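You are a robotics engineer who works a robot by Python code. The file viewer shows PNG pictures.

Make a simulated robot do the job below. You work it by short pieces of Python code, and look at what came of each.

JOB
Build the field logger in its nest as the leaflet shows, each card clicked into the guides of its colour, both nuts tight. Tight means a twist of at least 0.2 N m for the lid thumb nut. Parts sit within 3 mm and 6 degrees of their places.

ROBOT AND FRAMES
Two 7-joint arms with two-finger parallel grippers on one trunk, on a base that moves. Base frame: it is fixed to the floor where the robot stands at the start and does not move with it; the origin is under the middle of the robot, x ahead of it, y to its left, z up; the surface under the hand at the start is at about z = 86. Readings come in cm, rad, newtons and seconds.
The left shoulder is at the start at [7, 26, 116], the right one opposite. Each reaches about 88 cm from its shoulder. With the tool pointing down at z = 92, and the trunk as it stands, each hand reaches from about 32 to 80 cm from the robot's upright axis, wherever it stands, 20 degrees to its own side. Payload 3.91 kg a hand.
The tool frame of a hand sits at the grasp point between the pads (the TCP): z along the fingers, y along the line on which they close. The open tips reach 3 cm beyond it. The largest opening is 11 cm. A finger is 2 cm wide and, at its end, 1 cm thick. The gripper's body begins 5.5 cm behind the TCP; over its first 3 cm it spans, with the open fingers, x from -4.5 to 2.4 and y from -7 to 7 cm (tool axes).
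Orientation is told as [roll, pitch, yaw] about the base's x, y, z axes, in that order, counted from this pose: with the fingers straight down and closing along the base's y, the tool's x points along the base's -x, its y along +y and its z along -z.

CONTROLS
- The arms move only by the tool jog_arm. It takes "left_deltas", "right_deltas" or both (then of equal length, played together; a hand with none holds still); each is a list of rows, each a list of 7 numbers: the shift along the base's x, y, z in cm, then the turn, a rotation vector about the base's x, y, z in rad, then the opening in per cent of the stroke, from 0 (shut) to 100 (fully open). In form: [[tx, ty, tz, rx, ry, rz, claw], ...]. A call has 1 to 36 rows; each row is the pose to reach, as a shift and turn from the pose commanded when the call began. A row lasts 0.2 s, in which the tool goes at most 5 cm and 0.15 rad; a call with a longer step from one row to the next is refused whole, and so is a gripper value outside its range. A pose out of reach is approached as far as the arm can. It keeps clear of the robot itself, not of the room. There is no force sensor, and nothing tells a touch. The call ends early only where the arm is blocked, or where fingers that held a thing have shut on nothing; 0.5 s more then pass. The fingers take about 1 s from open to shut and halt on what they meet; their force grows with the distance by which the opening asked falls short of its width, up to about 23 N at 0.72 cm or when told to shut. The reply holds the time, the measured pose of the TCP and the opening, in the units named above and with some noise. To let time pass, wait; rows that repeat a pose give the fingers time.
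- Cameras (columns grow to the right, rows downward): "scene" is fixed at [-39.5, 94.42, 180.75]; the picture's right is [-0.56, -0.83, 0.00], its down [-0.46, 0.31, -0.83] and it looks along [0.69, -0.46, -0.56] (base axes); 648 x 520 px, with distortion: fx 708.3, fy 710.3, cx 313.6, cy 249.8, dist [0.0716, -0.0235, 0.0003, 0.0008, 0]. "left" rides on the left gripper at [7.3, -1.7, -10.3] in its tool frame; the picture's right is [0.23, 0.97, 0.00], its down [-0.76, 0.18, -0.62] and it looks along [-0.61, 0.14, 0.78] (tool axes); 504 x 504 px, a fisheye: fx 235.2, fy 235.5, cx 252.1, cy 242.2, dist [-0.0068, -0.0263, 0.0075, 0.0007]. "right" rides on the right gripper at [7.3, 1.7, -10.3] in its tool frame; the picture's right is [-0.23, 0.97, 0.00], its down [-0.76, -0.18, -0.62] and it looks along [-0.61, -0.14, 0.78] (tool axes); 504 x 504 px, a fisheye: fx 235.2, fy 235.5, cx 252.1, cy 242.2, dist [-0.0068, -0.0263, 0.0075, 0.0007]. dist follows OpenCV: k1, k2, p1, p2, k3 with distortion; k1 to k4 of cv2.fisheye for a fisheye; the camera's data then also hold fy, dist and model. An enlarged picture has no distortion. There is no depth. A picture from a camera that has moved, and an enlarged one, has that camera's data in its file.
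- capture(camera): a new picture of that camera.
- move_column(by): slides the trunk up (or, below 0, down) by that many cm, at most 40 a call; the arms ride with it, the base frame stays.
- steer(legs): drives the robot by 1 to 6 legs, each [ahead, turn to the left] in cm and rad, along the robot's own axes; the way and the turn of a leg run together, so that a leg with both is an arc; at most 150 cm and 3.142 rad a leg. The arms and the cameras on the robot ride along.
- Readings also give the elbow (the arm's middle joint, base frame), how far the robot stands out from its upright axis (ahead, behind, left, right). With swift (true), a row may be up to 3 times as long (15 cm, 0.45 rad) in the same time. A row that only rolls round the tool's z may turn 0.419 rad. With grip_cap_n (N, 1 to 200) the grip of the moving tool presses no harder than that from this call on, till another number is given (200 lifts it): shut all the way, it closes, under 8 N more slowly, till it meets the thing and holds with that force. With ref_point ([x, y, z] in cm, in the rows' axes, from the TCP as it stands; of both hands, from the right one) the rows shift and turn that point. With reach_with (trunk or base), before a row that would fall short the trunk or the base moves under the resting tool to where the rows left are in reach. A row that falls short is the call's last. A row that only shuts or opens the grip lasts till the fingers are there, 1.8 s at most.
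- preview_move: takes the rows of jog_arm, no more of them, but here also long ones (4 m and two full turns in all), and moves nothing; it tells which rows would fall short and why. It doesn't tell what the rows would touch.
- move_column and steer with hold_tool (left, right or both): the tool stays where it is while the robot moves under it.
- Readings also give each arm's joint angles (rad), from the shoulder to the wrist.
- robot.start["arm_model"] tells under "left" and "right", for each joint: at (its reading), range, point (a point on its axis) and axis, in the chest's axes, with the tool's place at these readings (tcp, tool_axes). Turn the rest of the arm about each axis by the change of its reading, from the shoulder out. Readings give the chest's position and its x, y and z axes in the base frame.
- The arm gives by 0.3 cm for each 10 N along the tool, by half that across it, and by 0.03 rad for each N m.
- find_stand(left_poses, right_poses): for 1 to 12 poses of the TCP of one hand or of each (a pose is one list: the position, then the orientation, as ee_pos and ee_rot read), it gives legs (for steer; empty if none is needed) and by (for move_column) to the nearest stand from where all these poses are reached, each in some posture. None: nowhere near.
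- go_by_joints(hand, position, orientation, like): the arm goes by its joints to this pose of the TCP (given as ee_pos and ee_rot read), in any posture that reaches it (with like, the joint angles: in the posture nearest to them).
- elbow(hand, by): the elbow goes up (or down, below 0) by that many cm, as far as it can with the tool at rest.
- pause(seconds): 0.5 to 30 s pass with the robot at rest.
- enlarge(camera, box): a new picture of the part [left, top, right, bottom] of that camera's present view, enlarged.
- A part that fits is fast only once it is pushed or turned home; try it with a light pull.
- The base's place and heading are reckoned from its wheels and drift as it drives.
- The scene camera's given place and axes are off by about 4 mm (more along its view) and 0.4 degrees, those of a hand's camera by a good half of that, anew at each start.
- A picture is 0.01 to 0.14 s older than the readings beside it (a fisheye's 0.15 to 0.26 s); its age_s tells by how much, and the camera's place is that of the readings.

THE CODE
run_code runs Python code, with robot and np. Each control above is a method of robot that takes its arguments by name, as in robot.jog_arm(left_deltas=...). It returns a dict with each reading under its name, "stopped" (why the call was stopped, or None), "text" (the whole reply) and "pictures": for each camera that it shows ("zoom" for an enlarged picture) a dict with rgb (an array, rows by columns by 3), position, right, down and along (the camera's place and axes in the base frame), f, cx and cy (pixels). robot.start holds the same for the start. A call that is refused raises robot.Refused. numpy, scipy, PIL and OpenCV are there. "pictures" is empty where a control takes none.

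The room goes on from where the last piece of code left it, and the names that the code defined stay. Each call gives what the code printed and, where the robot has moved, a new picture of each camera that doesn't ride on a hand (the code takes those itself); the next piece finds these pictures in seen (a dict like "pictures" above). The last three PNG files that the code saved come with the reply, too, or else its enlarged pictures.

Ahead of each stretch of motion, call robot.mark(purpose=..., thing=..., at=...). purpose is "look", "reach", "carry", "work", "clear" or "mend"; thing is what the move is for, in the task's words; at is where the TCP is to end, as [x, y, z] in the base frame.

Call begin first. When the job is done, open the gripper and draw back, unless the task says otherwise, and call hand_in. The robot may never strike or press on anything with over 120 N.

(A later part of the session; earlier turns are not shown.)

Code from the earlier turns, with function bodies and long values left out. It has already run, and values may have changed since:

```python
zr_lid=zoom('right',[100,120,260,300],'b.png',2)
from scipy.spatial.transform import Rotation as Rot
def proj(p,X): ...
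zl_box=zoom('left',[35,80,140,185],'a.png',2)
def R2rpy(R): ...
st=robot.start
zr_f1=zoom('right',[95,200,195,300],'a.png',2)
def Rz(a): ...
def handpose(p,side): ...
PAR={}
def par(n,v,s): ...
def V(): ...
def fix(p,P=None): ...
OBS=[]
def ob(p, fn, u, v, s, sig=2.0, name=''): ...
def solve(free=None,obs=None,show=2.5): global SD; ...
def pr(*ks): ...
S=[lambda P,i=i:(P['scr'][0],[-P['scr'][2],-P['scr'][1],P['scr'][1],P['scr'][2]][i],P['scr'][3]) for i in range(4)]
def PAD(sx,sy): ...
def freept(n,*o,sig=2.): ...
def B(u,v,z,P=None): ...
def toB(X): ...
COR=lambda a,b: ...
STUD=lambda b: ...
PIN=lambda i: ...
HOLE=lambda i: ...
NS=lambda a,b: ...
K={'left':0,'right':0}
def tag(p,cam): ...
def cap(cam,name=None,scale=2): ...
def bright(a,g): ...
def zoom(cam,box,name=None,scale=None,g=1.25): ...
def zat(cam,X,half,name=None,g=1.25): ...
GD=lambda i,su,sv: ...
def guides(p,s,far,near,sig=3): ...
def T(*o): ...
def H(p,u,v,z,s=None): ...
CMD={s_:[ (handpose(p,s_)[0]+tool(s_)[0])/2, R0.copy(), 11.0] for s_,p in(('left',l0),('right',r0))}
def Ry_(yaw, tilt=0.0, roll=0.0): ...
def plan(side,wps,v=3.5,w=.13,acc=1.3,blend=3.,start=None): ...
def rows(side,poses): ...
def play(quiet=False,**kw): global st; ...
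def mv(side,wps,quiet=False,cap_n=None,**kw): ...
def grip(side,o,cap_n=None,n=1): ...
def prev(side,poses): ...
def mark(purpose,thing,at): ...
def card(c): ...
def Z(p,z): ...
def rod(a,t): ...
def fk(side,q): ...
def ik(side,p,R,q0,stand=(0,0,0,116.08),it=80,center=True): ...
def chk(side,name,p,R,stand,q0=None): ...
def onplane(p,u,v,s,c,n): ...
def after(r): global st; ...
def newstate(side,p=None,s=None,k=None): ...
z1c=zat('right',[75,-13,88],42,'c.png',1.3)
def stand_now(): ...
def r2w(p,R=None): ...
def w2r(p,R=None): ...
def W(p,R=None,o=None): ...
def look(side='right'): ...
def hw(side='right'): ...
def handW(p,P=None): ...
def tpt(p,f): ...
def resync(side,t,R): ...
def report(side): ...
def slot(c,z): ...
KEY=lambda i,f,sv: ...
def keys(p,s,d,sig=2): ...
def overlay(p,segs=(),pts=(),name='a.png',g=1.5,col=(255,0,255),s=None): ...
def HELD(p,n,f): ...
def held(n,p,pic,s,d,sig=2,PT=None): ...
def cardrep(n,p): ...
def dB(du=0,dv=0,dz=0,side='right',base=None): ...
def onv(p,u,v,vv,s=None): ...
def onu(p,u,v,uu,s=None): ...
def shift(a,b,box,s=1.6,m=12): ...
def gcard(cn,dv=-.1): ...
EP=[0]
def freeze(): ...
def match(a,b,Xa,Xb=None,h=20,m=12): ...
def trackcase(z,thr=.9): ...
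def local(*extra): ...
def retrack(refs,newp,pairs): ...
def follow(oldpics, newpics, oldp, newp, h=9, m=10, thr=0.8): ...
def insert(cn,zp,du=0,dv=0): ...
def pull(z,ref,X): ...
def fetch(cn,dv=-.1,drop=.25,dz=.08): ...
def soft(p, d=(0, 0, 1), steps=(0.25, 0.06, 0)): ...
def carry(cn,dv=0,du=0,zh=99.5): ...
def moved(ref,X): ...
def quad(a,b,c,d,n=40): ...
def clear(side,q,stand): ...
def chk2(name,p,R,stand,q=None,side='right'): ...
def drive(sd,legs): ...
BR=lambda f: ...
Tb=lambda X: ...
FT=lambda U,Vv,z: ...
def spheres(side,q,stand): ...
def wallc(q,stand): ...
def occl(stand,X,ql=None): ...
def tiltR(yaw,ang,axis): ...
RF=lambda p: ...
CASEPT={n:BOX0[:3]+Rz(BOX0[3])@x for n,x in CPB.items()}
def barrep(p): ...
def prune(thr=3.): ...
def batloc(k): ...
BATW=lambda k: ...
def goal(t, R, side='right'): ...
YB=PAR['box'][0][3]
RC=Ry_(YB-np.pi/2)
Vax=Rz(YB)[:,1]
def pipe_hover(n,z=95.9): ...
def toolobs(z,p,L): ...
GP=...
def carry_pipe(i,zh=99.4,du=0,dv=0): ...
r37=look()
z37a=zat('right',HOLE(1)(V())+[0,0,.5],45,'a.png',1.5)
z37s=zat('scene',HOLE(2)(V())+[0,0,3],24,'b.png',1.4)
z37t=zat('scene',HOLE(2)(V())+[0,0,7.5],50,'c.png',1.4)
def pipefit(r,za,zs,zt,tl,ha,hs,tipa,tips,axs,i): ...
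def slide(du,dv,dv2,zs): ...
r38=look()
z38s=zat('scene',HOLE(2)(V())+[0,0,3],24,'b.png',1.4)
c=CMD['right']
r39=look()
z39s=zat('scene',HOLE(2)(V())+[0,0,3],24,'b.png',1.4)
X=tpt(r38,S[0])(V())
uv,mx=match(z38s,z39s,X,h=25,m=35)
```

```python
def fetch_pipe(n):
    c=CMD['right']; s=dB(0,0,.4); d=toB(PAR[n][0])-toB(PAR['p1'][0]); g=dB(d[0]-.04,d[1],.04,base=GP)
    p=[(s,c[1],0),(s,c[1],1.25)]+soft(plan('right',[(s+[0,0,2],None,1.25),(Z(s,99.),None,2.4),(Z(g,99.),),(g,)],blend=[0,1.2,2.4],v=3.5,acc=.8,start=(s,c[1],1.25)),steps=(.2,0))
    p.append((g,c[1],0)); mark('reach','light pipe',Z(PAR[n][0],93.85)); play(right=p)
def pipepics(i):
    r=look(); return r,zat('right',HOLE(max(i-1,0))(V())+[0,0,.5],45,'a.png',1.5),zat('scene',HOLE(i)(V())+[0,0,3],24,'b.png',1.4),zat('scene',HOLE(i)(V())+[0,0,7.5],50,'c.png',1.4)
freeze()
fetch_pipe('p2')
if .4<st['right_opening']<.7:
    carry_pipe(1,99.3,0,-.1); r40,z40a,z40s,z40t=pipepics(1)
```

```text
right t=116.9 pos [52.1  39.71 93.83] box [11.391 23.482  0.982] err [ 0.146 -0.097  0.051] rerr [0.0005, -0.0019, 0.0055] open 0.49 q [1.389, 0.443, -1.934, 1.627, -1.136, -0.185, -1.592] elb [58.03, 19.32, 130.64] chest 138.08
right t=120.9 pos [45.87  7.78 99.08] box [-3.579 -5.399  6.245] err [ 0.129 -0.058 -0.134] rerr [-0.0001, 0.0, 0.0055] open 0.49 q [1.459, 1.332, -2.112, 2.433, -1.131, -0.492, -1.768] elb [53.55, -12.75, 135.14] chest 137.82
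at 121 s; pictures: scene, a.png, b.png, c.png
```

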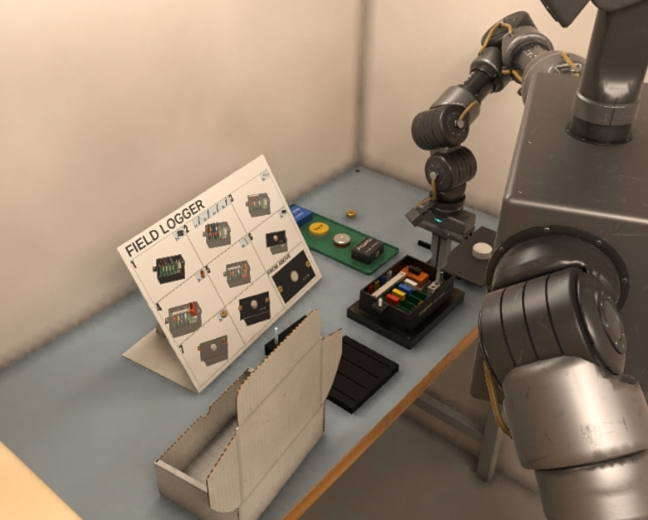

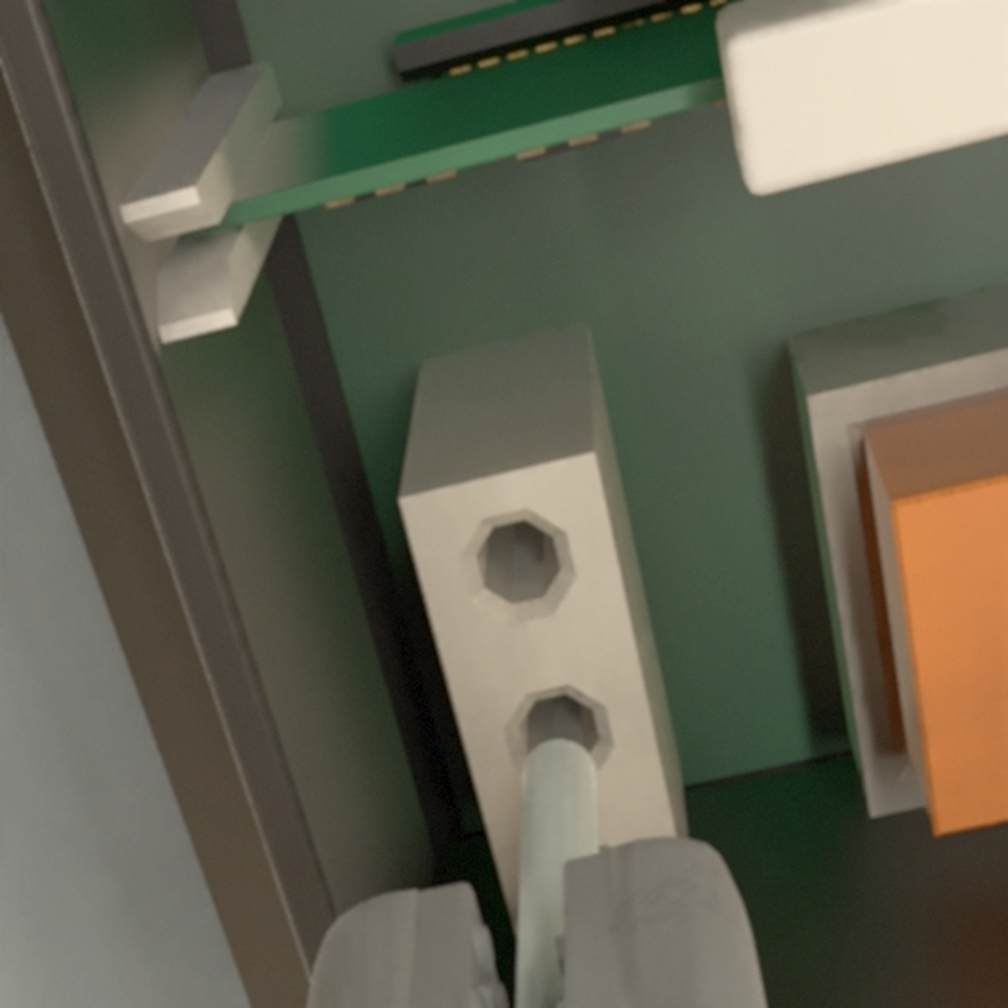

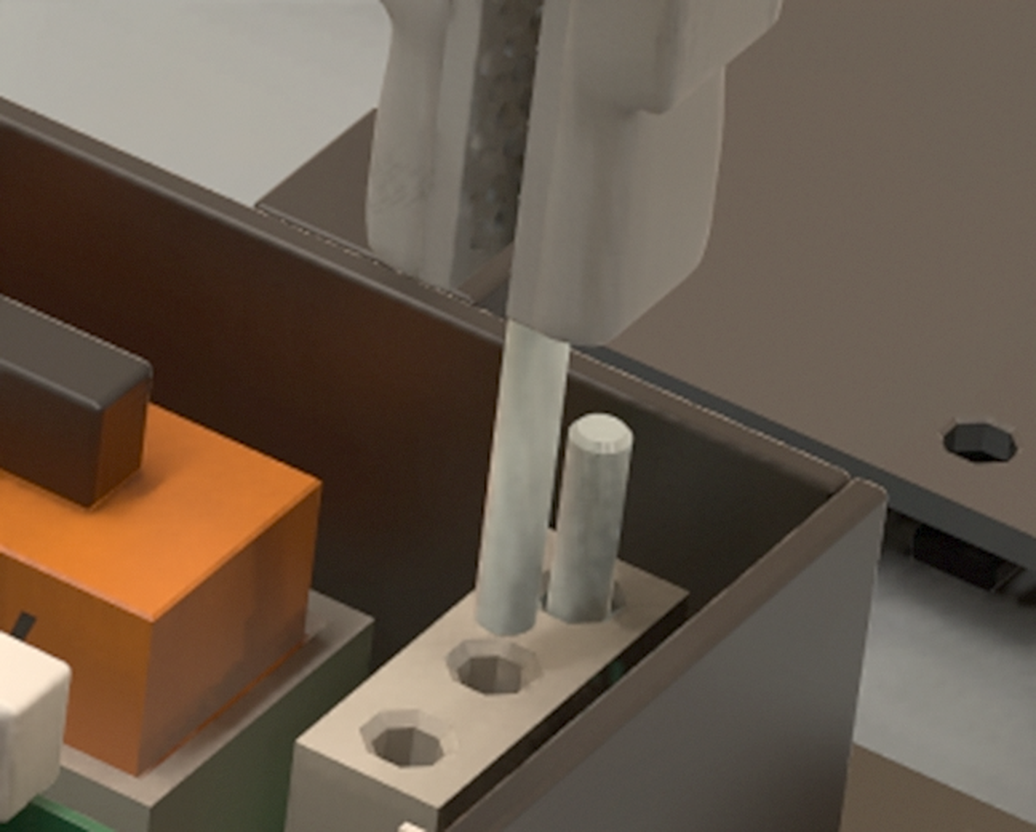

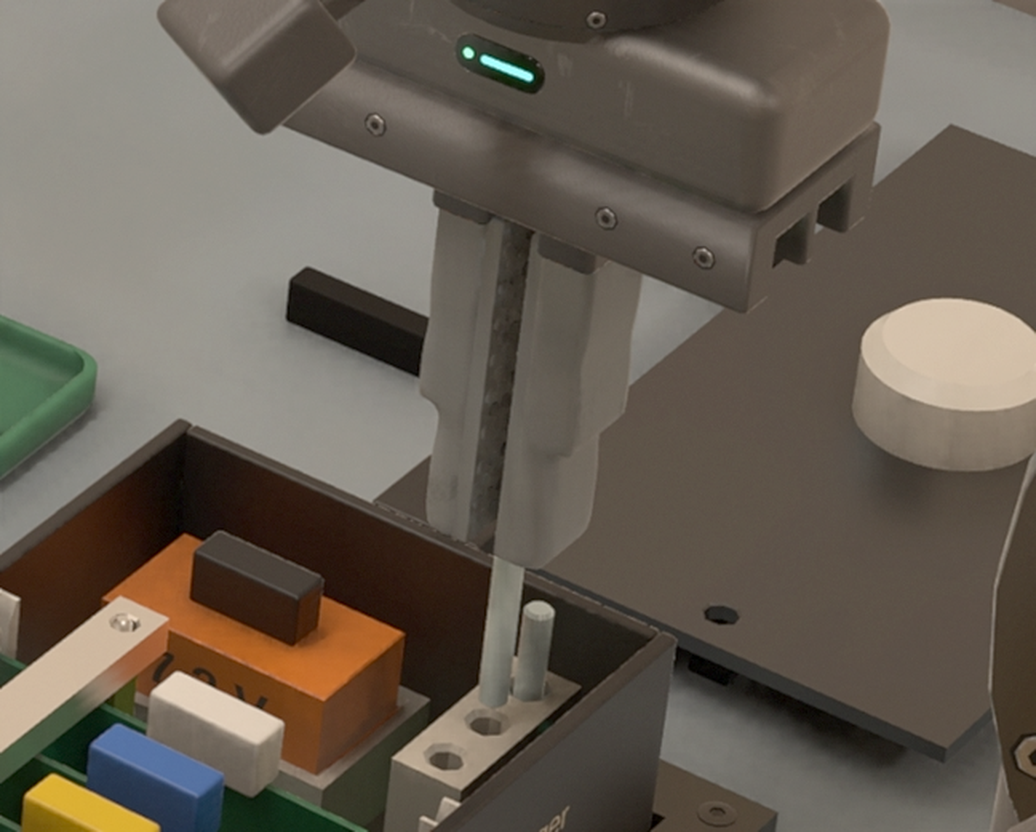

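```python
CASEPT.pop('cFL',None)
pipefit(r40,z40a,z40s,z40t,[(703,257),(606,217),(375,124),None,(468.5,52.5)],[(519,564),(560,733)],[(406,738),(494,669)],(559,773),(506,616),(535,345),1)
print('pipe1 top',onu(z40s,601,430,-3.585))
```

```text
case points ['studL', 'gRed', 'gYel', 'cNR', 'txt']
rms 0.6506442393121915
case moved [ 0.036  0.039 -0.002] -0.0018
tip-hole [-0.034 -0.105  0.574] [0.0, 0.0] tip in tool [-0.354  0.01   7.317] hand [-3.612 -5.209  6.286] [-0.003  0.    -1.288]
axis in tool [-0.26  -0.     4.078] [-0.335 -0.     7.301] lean [0.002 0.023 1.   ]
pipe1 top [-3.585 -7.054  0.324]
at 121 s; pictures: 306_zoom.png
```

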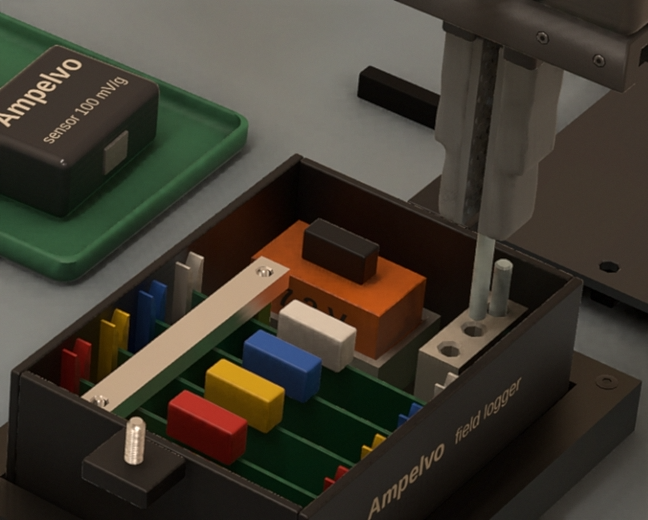

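```python
mark('work','light pipe',HOLE(1)(V())+[0,0,3.4])
slide(.02,.09,.04,[-.04,-.18,-.42,-.75,-1.2,-1.9,-2.7,-3.45,-4.05,-4.5,-4.8,-4.95])
r41=look(); z41a=zat('right',HOLE(0)(V())+[0,0,.5],60,'a.png',1.5); z41s=zat('scene',HOLE(1)(V())+[0,0,3],24,'b.png',1.4)
```

```text
right t=123.6 pos [45.85  7.67 94.92] box [-3.63  -5.508  2.086] err [ 0.102 -0.215  0.656] rerr [0.0013, -0.0048, 0.0035] open 0.49 q [1.314, 1.292, -2.124, 2.318, -0.967, -0.567, -1.897] elb [53.63, -11.72, 133.08] chest 137.88
at 124 s; pictures: scene, a.png, b.png
```

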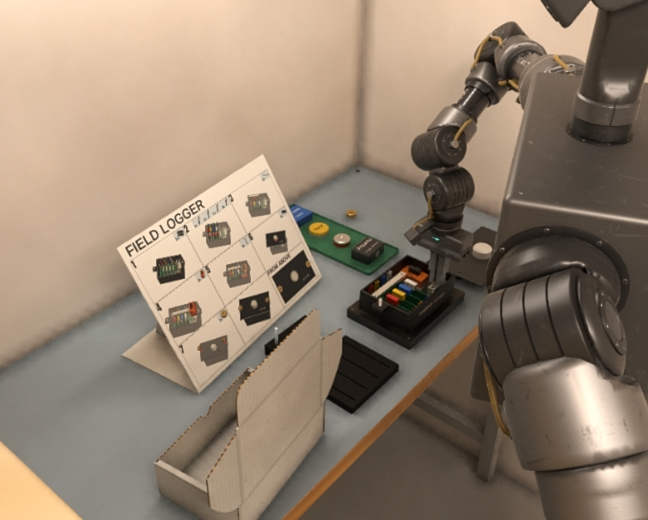

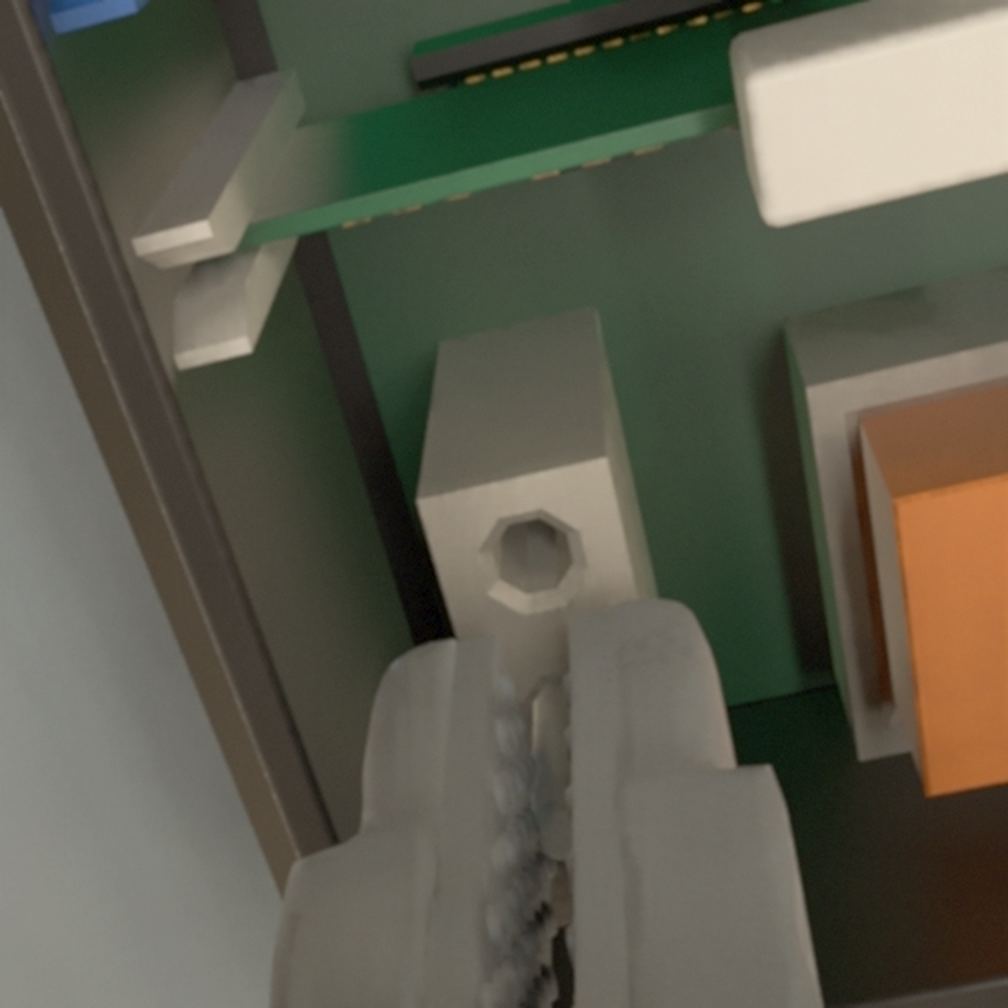

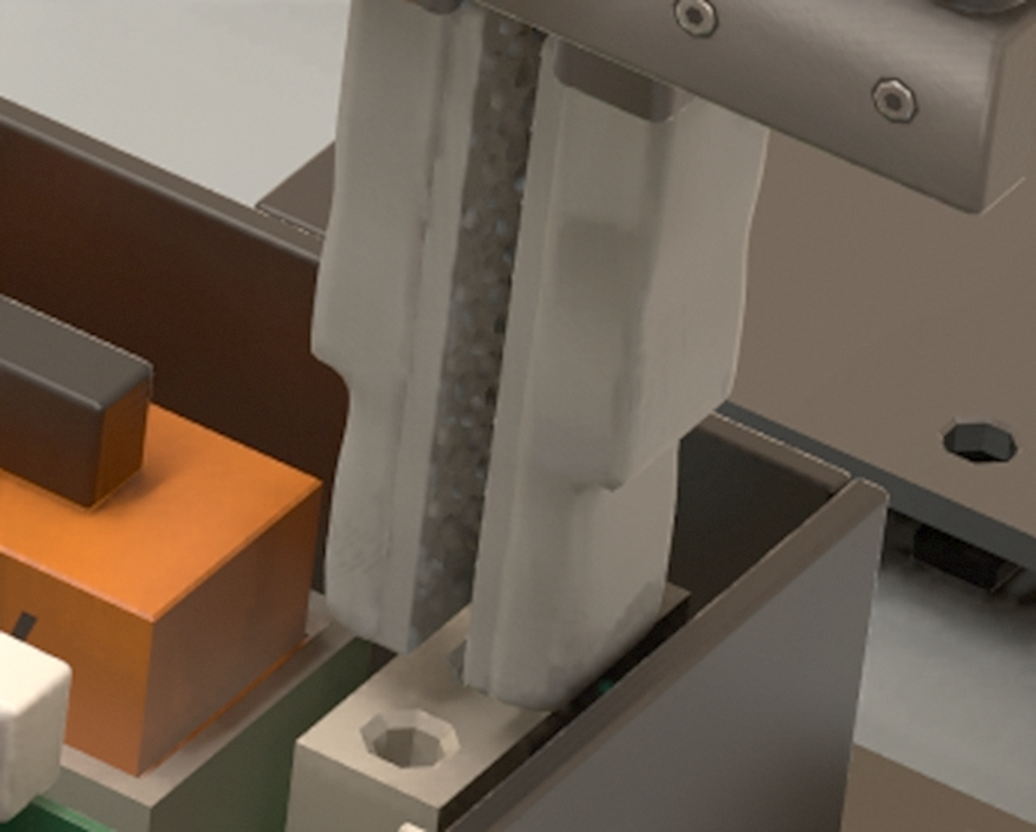

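```python
freeze()
fetch_pipe('p3')
if .4<st['right_opening']<.7:
    carry_pipe(0,99.3,0,-.05); r42,z42a,z42s,z42t=pipepics(0)
```

```text
right t=128.6 pos [51.03 43.58 93.8 ] box [11.46  27.486  0.95 ] err [ 0.206 -0.048  0.019] rerr [0.0076, 0.0023, 0.0055] open 0.49 q [1.403, 0.339, -1.955, 1.534, -1.119, -0.138, -1.569] elb [56.55, 23.22, 130.63] chest 137.91
right t=132.8 pos [45.6   9.26 99.2 ] box [-3.423 -3.909  6.365] err [ 0.291 -0.058 -0.014] rerr [-0.0052, -0.0004, 0.0055] open 0.49 q [1.426, 1.264, -2.066, 2.447, -1.169, -0.501, -1.674] elb [55.05, -10.55, 134.47] chest 137.99
at 133 s; pictures: scene, a.png, b.png, c.png
```

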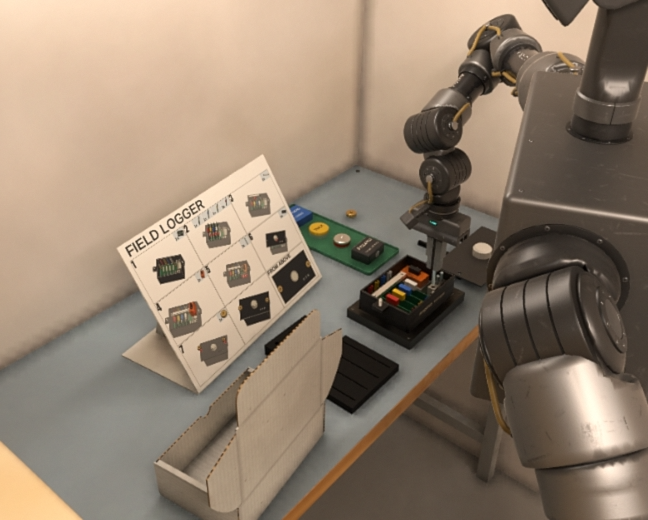

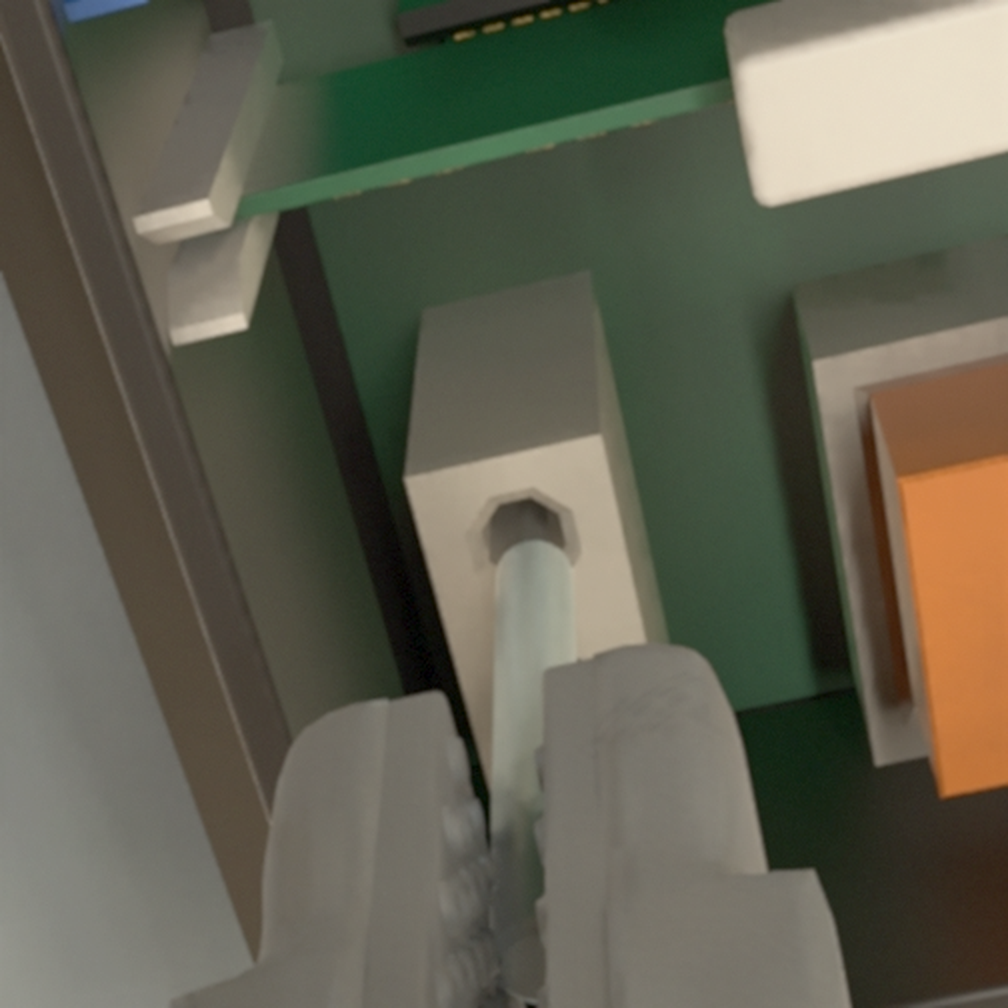

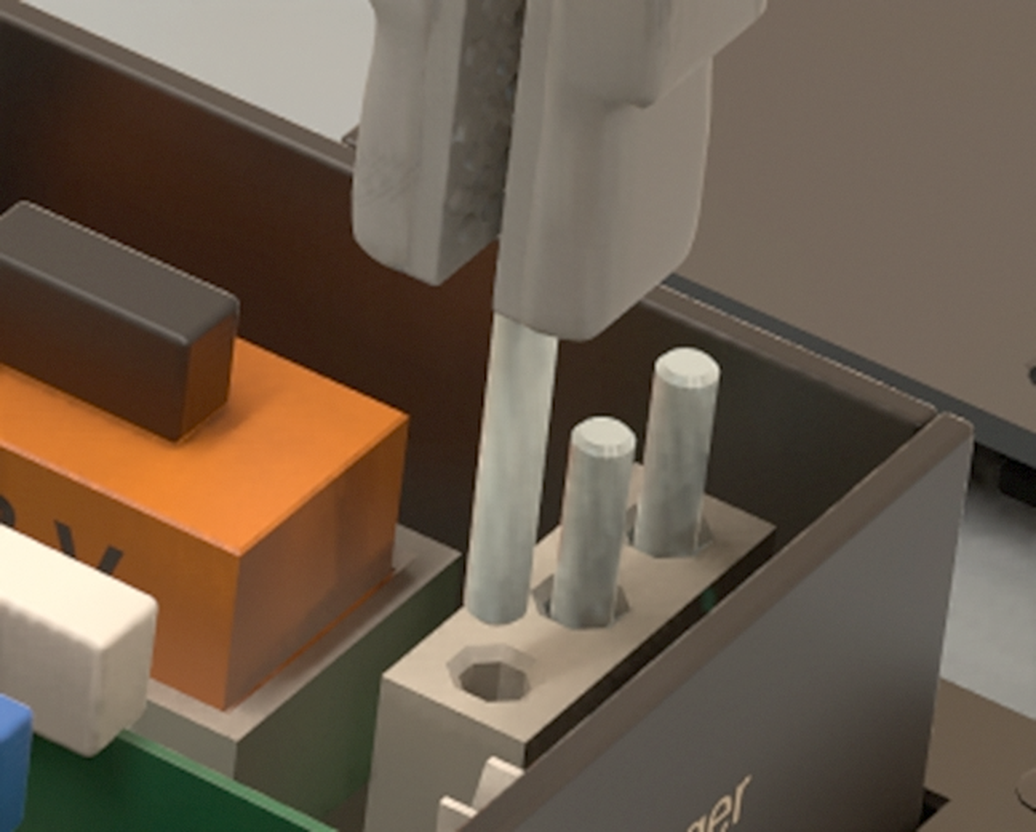

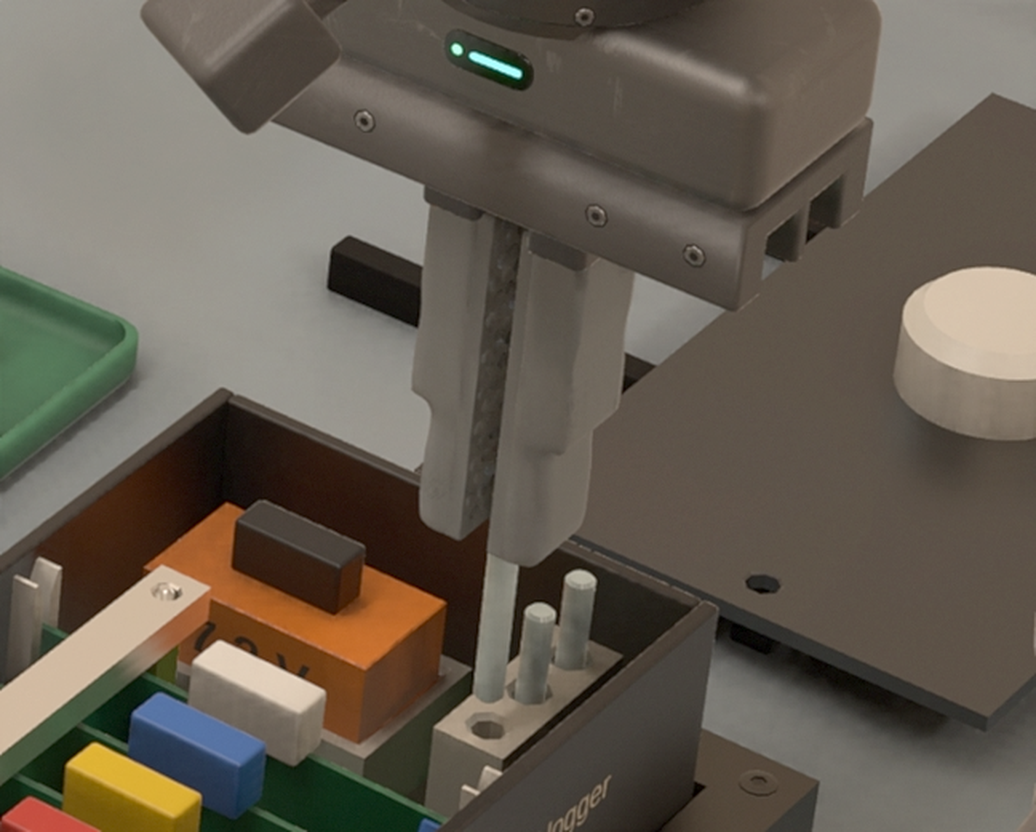

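```python
pipefit(r42,z42a,z42s,z42t,[(694,255),(596,215),(364,121),None,(457,49)],[(525,538)],[(494,675)],(535,574),(496,605),(524,345),0)
print('pipe tops',onu(z42s,687,365,-3.585),onu(z42s,603,434,-3.585))
d=toB(T((z42a,535,574,2),(z42s,496,605,1.6))[0])-toB(HOLE(0)(V()))
if np.hypot(d[0],d[1])<.2:
    mark('work','light pipe',HOLE(0)(V())+[0,0,3.4])
    slide(-d[0],-d[1],-d[1]-.04,[-.05,-.22,-.5,-.85,-1.3,-2,-2.8,-3.5,-4.1,-4.55,-4.8,-4.92])
    r43=look(); z43s=zat('scene',HOLE(0)(V())+[0,0,3],24,'b.png',1.4)
```

```text
case points ['studL', 'gRed', 'gYel', 'txt']
rms 0.6755705624888408
case moved [ 0.024  0.047 -0.003] -0.0023
tip-hole [ 0.079 -0.016  0.777] [0.001, 0.001] tip in tool [-0.294 -0.002  7.218] hand [-3.477 -3.664  6.389] [-0.004 -0.004 -1.289]
axis in tool [-0.274 -0.     4.162] [-0.299 -0.     7.222] lean [0.004 0.012 1.   ]
pipe tops [-3.585 -7.026  0.343] [-3.585 -5.531  0.36 ]
right t=135.4 pos [45.35  9.22 94.63] box [-3.66  -3.89   1.795] err [ 0.111 -0.055  0.336] rerr [-0.002, -0.0078, 0.0045] open 0.5 q [1.271, 1.237, -2.073, 2.327, -1.005, -0.592, -1.822] elb [54.56, -10.08, 132.31] chest 138.1
at 135 s; pictures: scene, b.png
```

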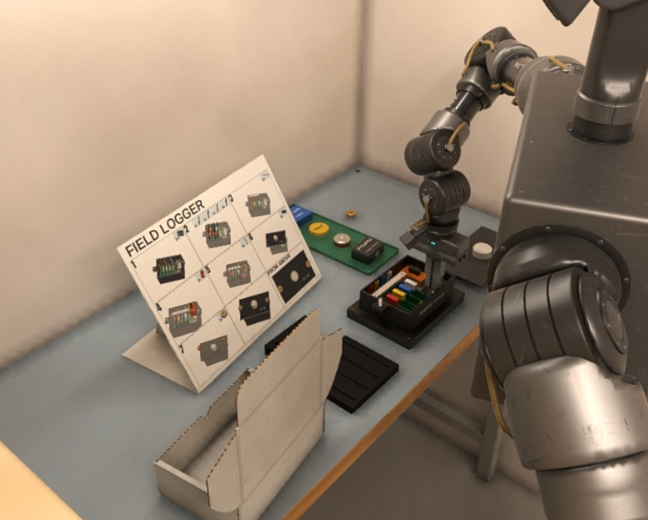

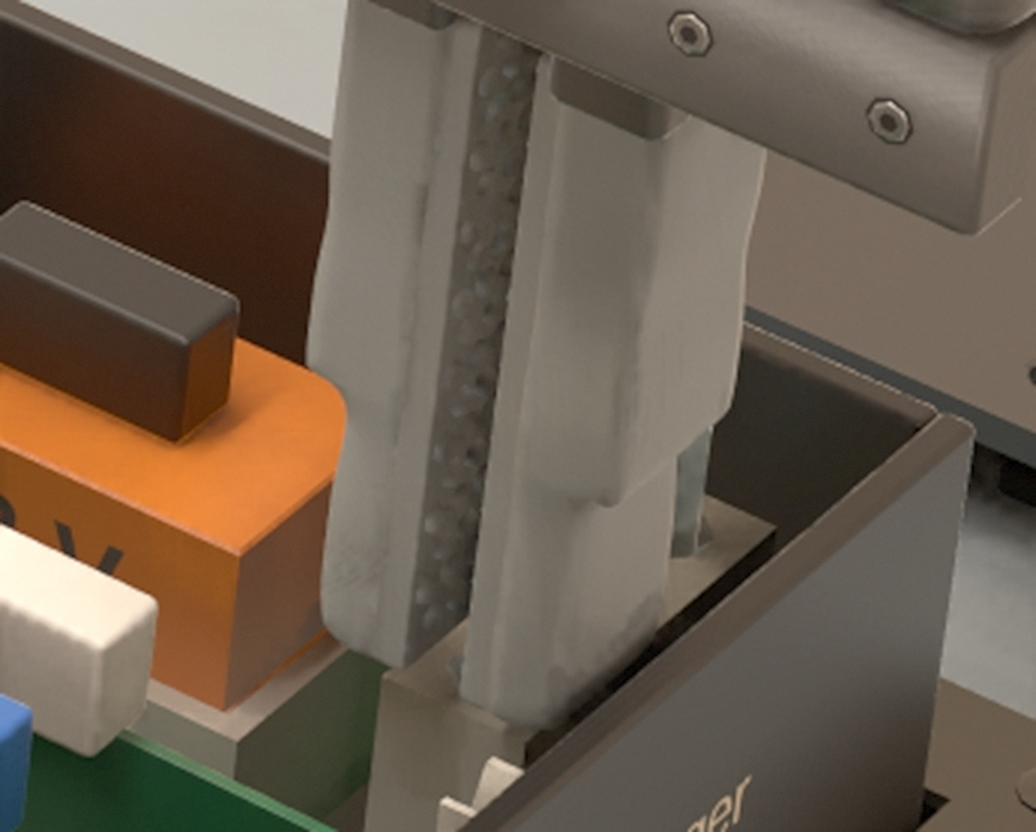

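```python
freeze()
zs_r=zoom('scene',[450,190,558,280])
par('lid',[51.5,-12,87.3,.28],np.array([5,5,2,.2]));par('ld',[5.87,10.7,.3,1.9],1.)
def LP(k):
    if k in('NL','NR','FL','FR'): return lambda P:(P['ld'][0]*(1 if k[0]=='F' else -1),P['ld'][1]*(1 if k[1]=='L' else -1),0)
    if k in('NLb','NRb','FLb'): return lambda P:(P['ld'][0]*(1 if k[0]=='F' else -1),P['ld'][1]*(1 if k[1]=='L' else -1),-P['ld'][2])
    if k in('hL','hR'): return lambda P:(0,P['stud'][0]*(1 if k[1]=='L' else -1),0)
    if k=='knob': return lambda P:(0,0,P['ld'][3])
    i=int(k[1]); return lambda P:(P['holes'][0],P['holes'][1]+(1-i)*P['holes'][2],0)
LW=lambda k:(lambda P,f=LP(k):P['lid'][:3]+Rz(P['lid'][3])@np.array(f(P)))
for p,s,d in [(zr_lid,2,dict(NL=(690,155),FL=(875,446),NR=(257,452),hL=(766,328),hR=(390,556),h0=(424,422),h1=(396,440),h2=(369,457),knob=(552,468))),(zl_box,2,dict(NL=(217,628),FR=(112,901),hL=(314,773))),(z1c,2,dict(NL=(463,576),NR=(75,436),FR=(196,650),hL=(475,673),hR=(157,561))),(z37t,1.6,dict(FR=(905,164),NL=(898,779),NLb=(897,793),hL=(678,648),knob=(913,379))),(zs_r,1.6,dict(FR=(317,331),NR=(736,496),hR=(502,429),h2=(580,524)))]:
    for k,uv in d.items(): ob(p,LW(k),*uv,s,2,k)
freept('nut1',(zs_r,593,342,1.6),(zr_f1,367,266,2),(zr_lid,308,613,2),(z1c,64,531,2))
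solve(free={'lid','ld','nut1'},obs=OBS[EP[-1]:]);pr('lid','ld','nut1')
ld=PAR['lid'][0];print(Tb(ld[:3]),Tb(PAR['nut1'][0]),'knob dia',np.linalg.norm(H(z37t,815,392,ld[2]+1.5)-H(z37t,1007,398,ld[2]+1.5)),'nut dia',np.linalg.norm(H(zs_r,540,345,87.3)-H(zs_r,645,348,87.3)))
RL=Ry_(ld[3]-np.pi/2); OFF=Rz(YB)@np.array([.1,-.05,.05])
c=CMD['right']; s=dB(0,0,.25); h=Z(ld,93.2)-OFF
pl=[(s,c[1],0),(s,c[1],1.25)]+soft(plan('right',[(s+[0,0,2],None,1.25),(Z(s,99.3),None,6.2),W(Z(h,99.3),RL),W(h,RL)],blend=[0,1.2,3],v=3.0,acc=.8,start=(s,c[1],1.25)))
prev('right',pl+[W(Z(h,90.4),RL,0),W(Z(h,99),RL,0),W(B(0,0,6.2),RC,0),W(B(0,0,3.4),RC,0)])
q=np.array(st['right_joint angles']);sd=stand_now();sw=(*r2w([sd[0],sd[1],0])[0][:2],sd[2]+PAR['base3'][0][5],sd[3]);print('shoulder',Tb(Rz(sw[2])@[7,-26,0]+[sw[0],sw[1],0]))
for p,R,o in pl[::2]: q,e,m,el=ik('right',p,R,q,sd,14);print(q.round(2),round(e,2),Tb(el).round(),round(wallc(q,sw),1))
```

```text
rms 0.8689132772803214
  big right 2 NL [1.783 4.53 ]
lid [51.5428, -12.5443, 87.6981, 0.2805] +- [0.028, 0.0363, 0.0384, 0.0016]
ld [5.918, 10.7115, 0.4102, 1.9368] +- [0.022, 0.0319, 0.0611, 0.0574]
nut1 [56.1744, -27.276, 87.3719] +- [0.1021, 0.1561, 0.1508]
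[ 46.072 -26.295  87.698] [ 46.453 -41.733  87.372] knob dia 4.219312497387094 nut dia 2.7269367628930663
every row is in reach
shoulder [22.986  1.761  0.   ]
[ 1.26  1.23 -2.06  2.32 -1.01 -0.58 -1.82] 0.0 [ 50. -25. 132.] 14.3
[ 1.27  1.24 -2.05  2.33 -1.03 -0.58 -1.8 ] 0.0 [ 50. -25. 132.] 14.2
[ 1.37  1.27 -2.03  2.43 -1.15 -0.52 -1.7 ] 0.0 [ 49. -25. 134.] 13.6
[ 1.38  1.49 -2.01  2.38 -1.12 -0.45 -1.97] 0.0 [ 43. -30. 136.] 8.6
[ 1.37  1.67 -1.98  2.28 -1.07 -0.36 -2.26] 0.0 [ 37. -33. 137.] 5.7
[ 1.34  1.8  -1.95  2.15 -1.02 -0.27 -2.5 ] 0.0 [ 32. -35. 138.] 4.4
[ 1.29  1.82 -2.01  1.98 -0.88 -0.2  -2.69] 0.0 [ 31. -35. 139.] 4.2
[ 1.24  1.74 -2.11  1.92 -0.72 -0.21 -2.7 ] 0.0 [ 34. -34. 138.] 4.8
[ 1.2   1.73 -2.1   1.91 -0.69 -0.21 -2.7 ] 0.0 [ 34. -34. 138.] 4.9
at 135 s; pictures: scene, 324_zoom.png
```

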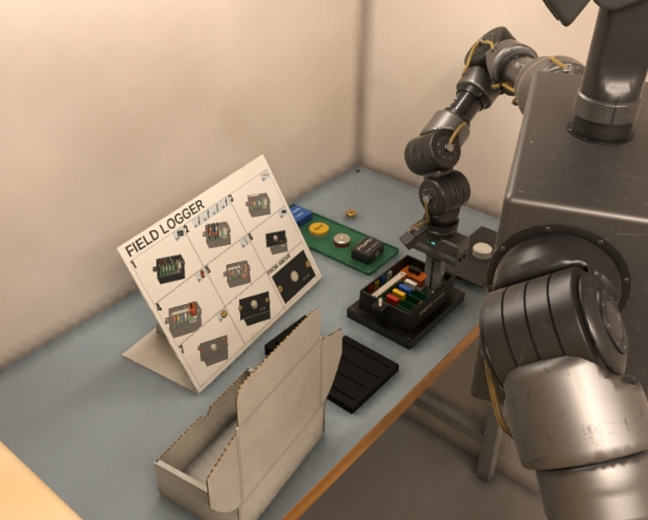

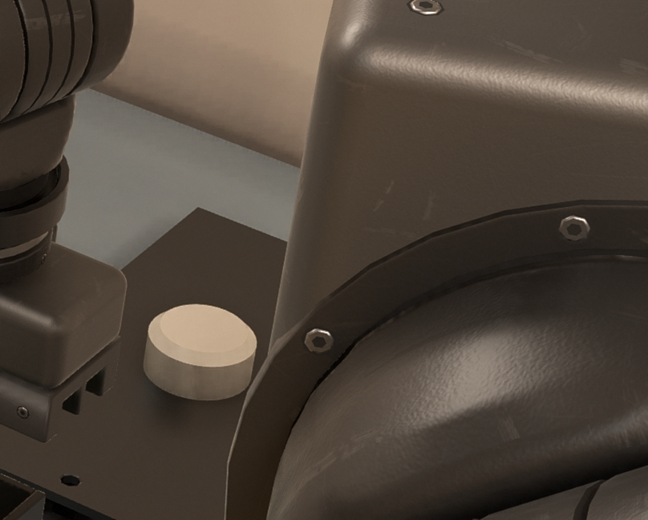

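```python
mark('reach','lid',Z(ld,90.9))
play(right=pl)
r44=look(); z44a=zat('right',ld[:3]+3.5*Vax,125,'a.png',1.5); z44s=zat('scene',Z(ld,94)+3*Vax,55,'b.png',1.4); z44c=zat('scene',HOLE(1)(V())+[0,0,2],24,'c.png',1.4)
print(st['stands out'],Tb(r2w(st['right_elbow'])[0]))
```

```text
right t=139.4 pos [ 52.34 -11.78  93.08] box [ -2.86  -26.01    0.258] err [ 0.252 -0.057 -0.052] rerr [-0.0002, -0.0013, 0.0027] open 6.21 q [1.295, 1.744, -2.164, 1.908, -0.724, -0.209, -2.71] elb [42.26, -23.42, 137.05] chest 137.99
[28.4, 28.4, 56.4, 70.0] [ 33.223 -34.651 137.071]
at 139 s; pictures: scene, a.png, b.png, c.png
```

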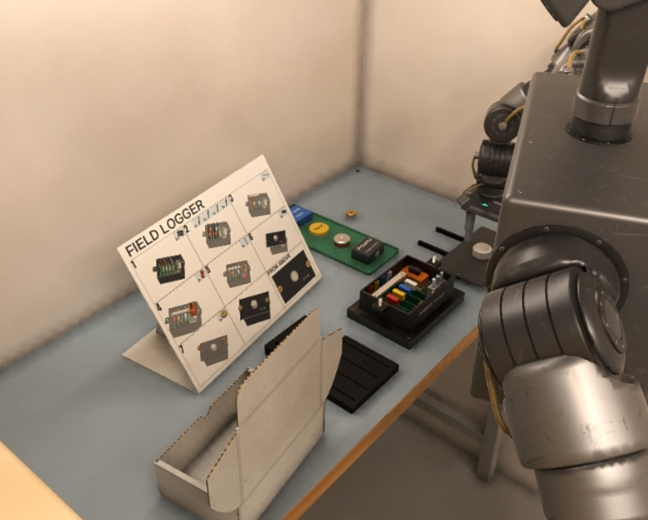

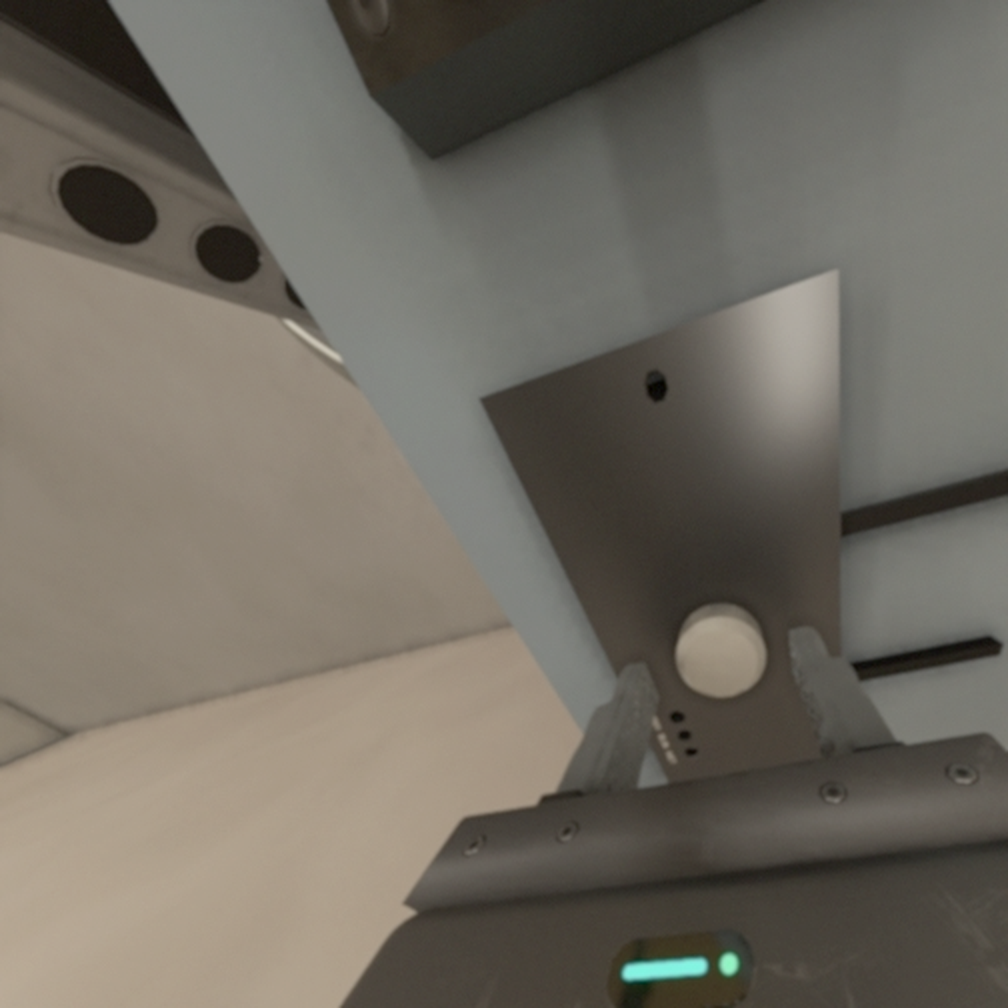

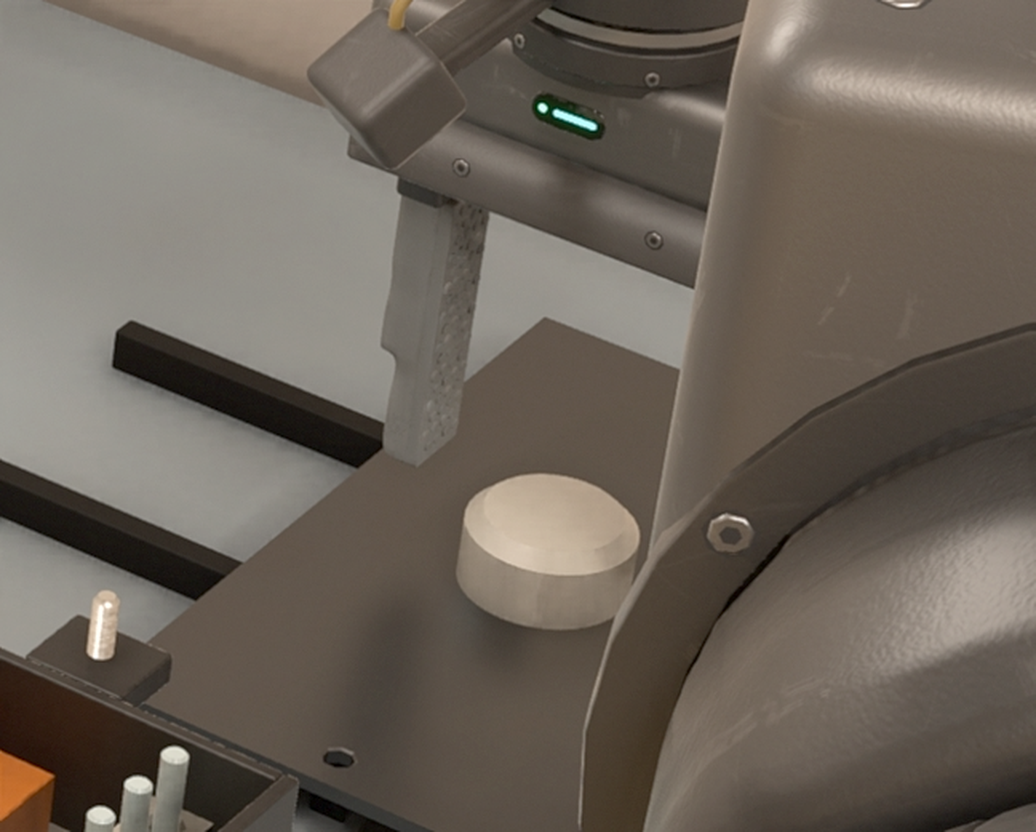

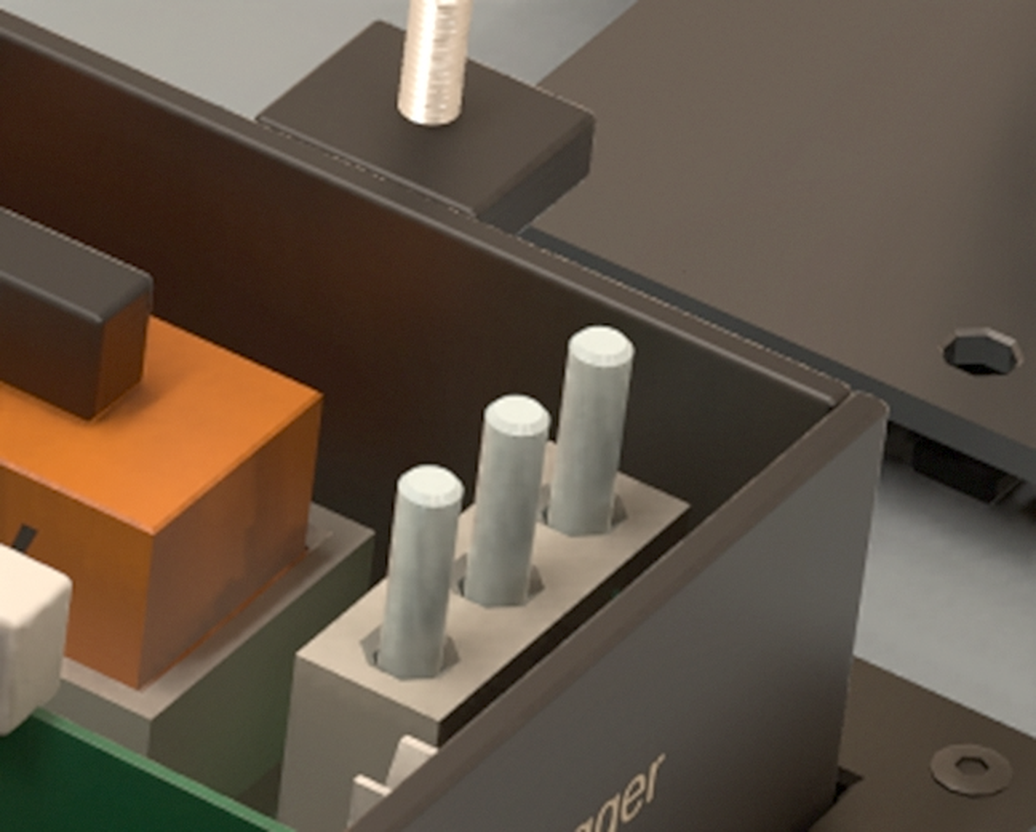

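```python
import inspect
for k,uv in dict(NL=(481,400),FL=(838,270),hL=(656,386),h0=(677,717),h1=(684,735),h2=(691,751)).items(): ob(z44a,LW(k),*uv,2,2.5,k)
ob(z44a,LW('knob'),721,657,2,5,'knob')
toolobs(z44s,r44,[None,(654,240),(461,167),None,(542,107)])
for k,uv in dict(FR=(545,317),hL=(339,757)).items(): ob(z44s,LW(k),*uv,1.6,2.5,k)
ob(z44s,LW('knob'),553,513,1.6,4,'knob')
print(K, r44['k'])
local('lid','ld')
pr('lid','ld') if 'pr' in globals() else None
t,R=handW(r44); print(t,R, Rot.from_matrix(R@RL.T).as_rotvec())
print((t-PAR['lid'][0][:3])@Rz(PAR['lid'][0][3]))
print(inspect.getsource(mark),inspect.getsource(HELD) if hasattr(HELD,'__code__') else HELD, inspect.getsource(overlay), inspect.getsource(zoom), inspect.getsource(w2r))
zat('right',PAR['lid'][0][:3]+[0,0,2],130,'a.png')
zat('scene',PAR['lid'][0][:3]+[0,0,3],54,'b.png')
```

```text
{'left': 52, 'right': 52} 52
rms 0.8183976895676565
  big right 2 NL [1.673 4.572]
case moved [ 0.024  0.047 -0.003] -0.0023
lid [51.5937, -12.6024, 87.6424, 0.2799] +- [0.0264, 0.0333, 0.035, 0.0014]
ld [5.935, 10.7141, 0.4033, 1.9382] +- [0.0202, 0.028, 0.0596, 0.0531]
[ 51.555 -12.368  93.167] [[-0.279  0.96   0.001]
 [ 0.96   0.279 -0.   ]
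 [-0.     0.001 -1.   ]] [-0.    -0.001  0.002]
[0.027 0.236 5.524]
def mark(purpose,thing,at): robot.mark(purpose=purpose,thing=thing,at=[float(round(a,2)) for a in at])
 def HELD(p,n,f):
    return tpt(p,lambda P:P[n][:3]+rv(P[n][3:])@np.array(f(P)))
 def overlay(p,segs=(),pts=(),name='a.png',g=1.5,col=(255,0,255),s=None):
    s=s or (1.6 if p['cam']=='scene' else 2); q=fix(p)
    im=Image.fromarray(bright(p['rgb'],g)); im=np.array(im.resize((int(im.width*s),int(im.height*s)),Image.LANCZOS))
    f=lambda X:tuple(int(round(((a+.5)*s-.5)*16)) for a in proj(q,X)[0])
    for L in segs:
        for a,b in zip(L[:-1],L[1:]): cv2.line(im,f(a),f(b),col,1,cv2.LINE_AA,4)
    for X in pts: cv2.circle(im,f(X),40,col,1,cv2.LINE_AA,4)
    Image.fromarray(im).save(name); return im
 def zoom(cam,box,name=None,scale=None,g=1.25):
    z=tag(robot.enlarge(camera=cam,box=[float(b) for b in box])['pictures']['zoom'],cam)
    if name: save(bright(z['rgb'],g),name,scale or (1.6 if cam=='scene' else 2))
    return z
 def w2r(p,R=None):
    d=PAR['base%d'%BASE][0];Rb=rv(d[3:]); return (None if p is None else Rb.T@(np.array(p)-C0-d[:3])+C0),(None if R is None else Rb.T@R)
at 139 s; pictures: a.png, b.png
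```

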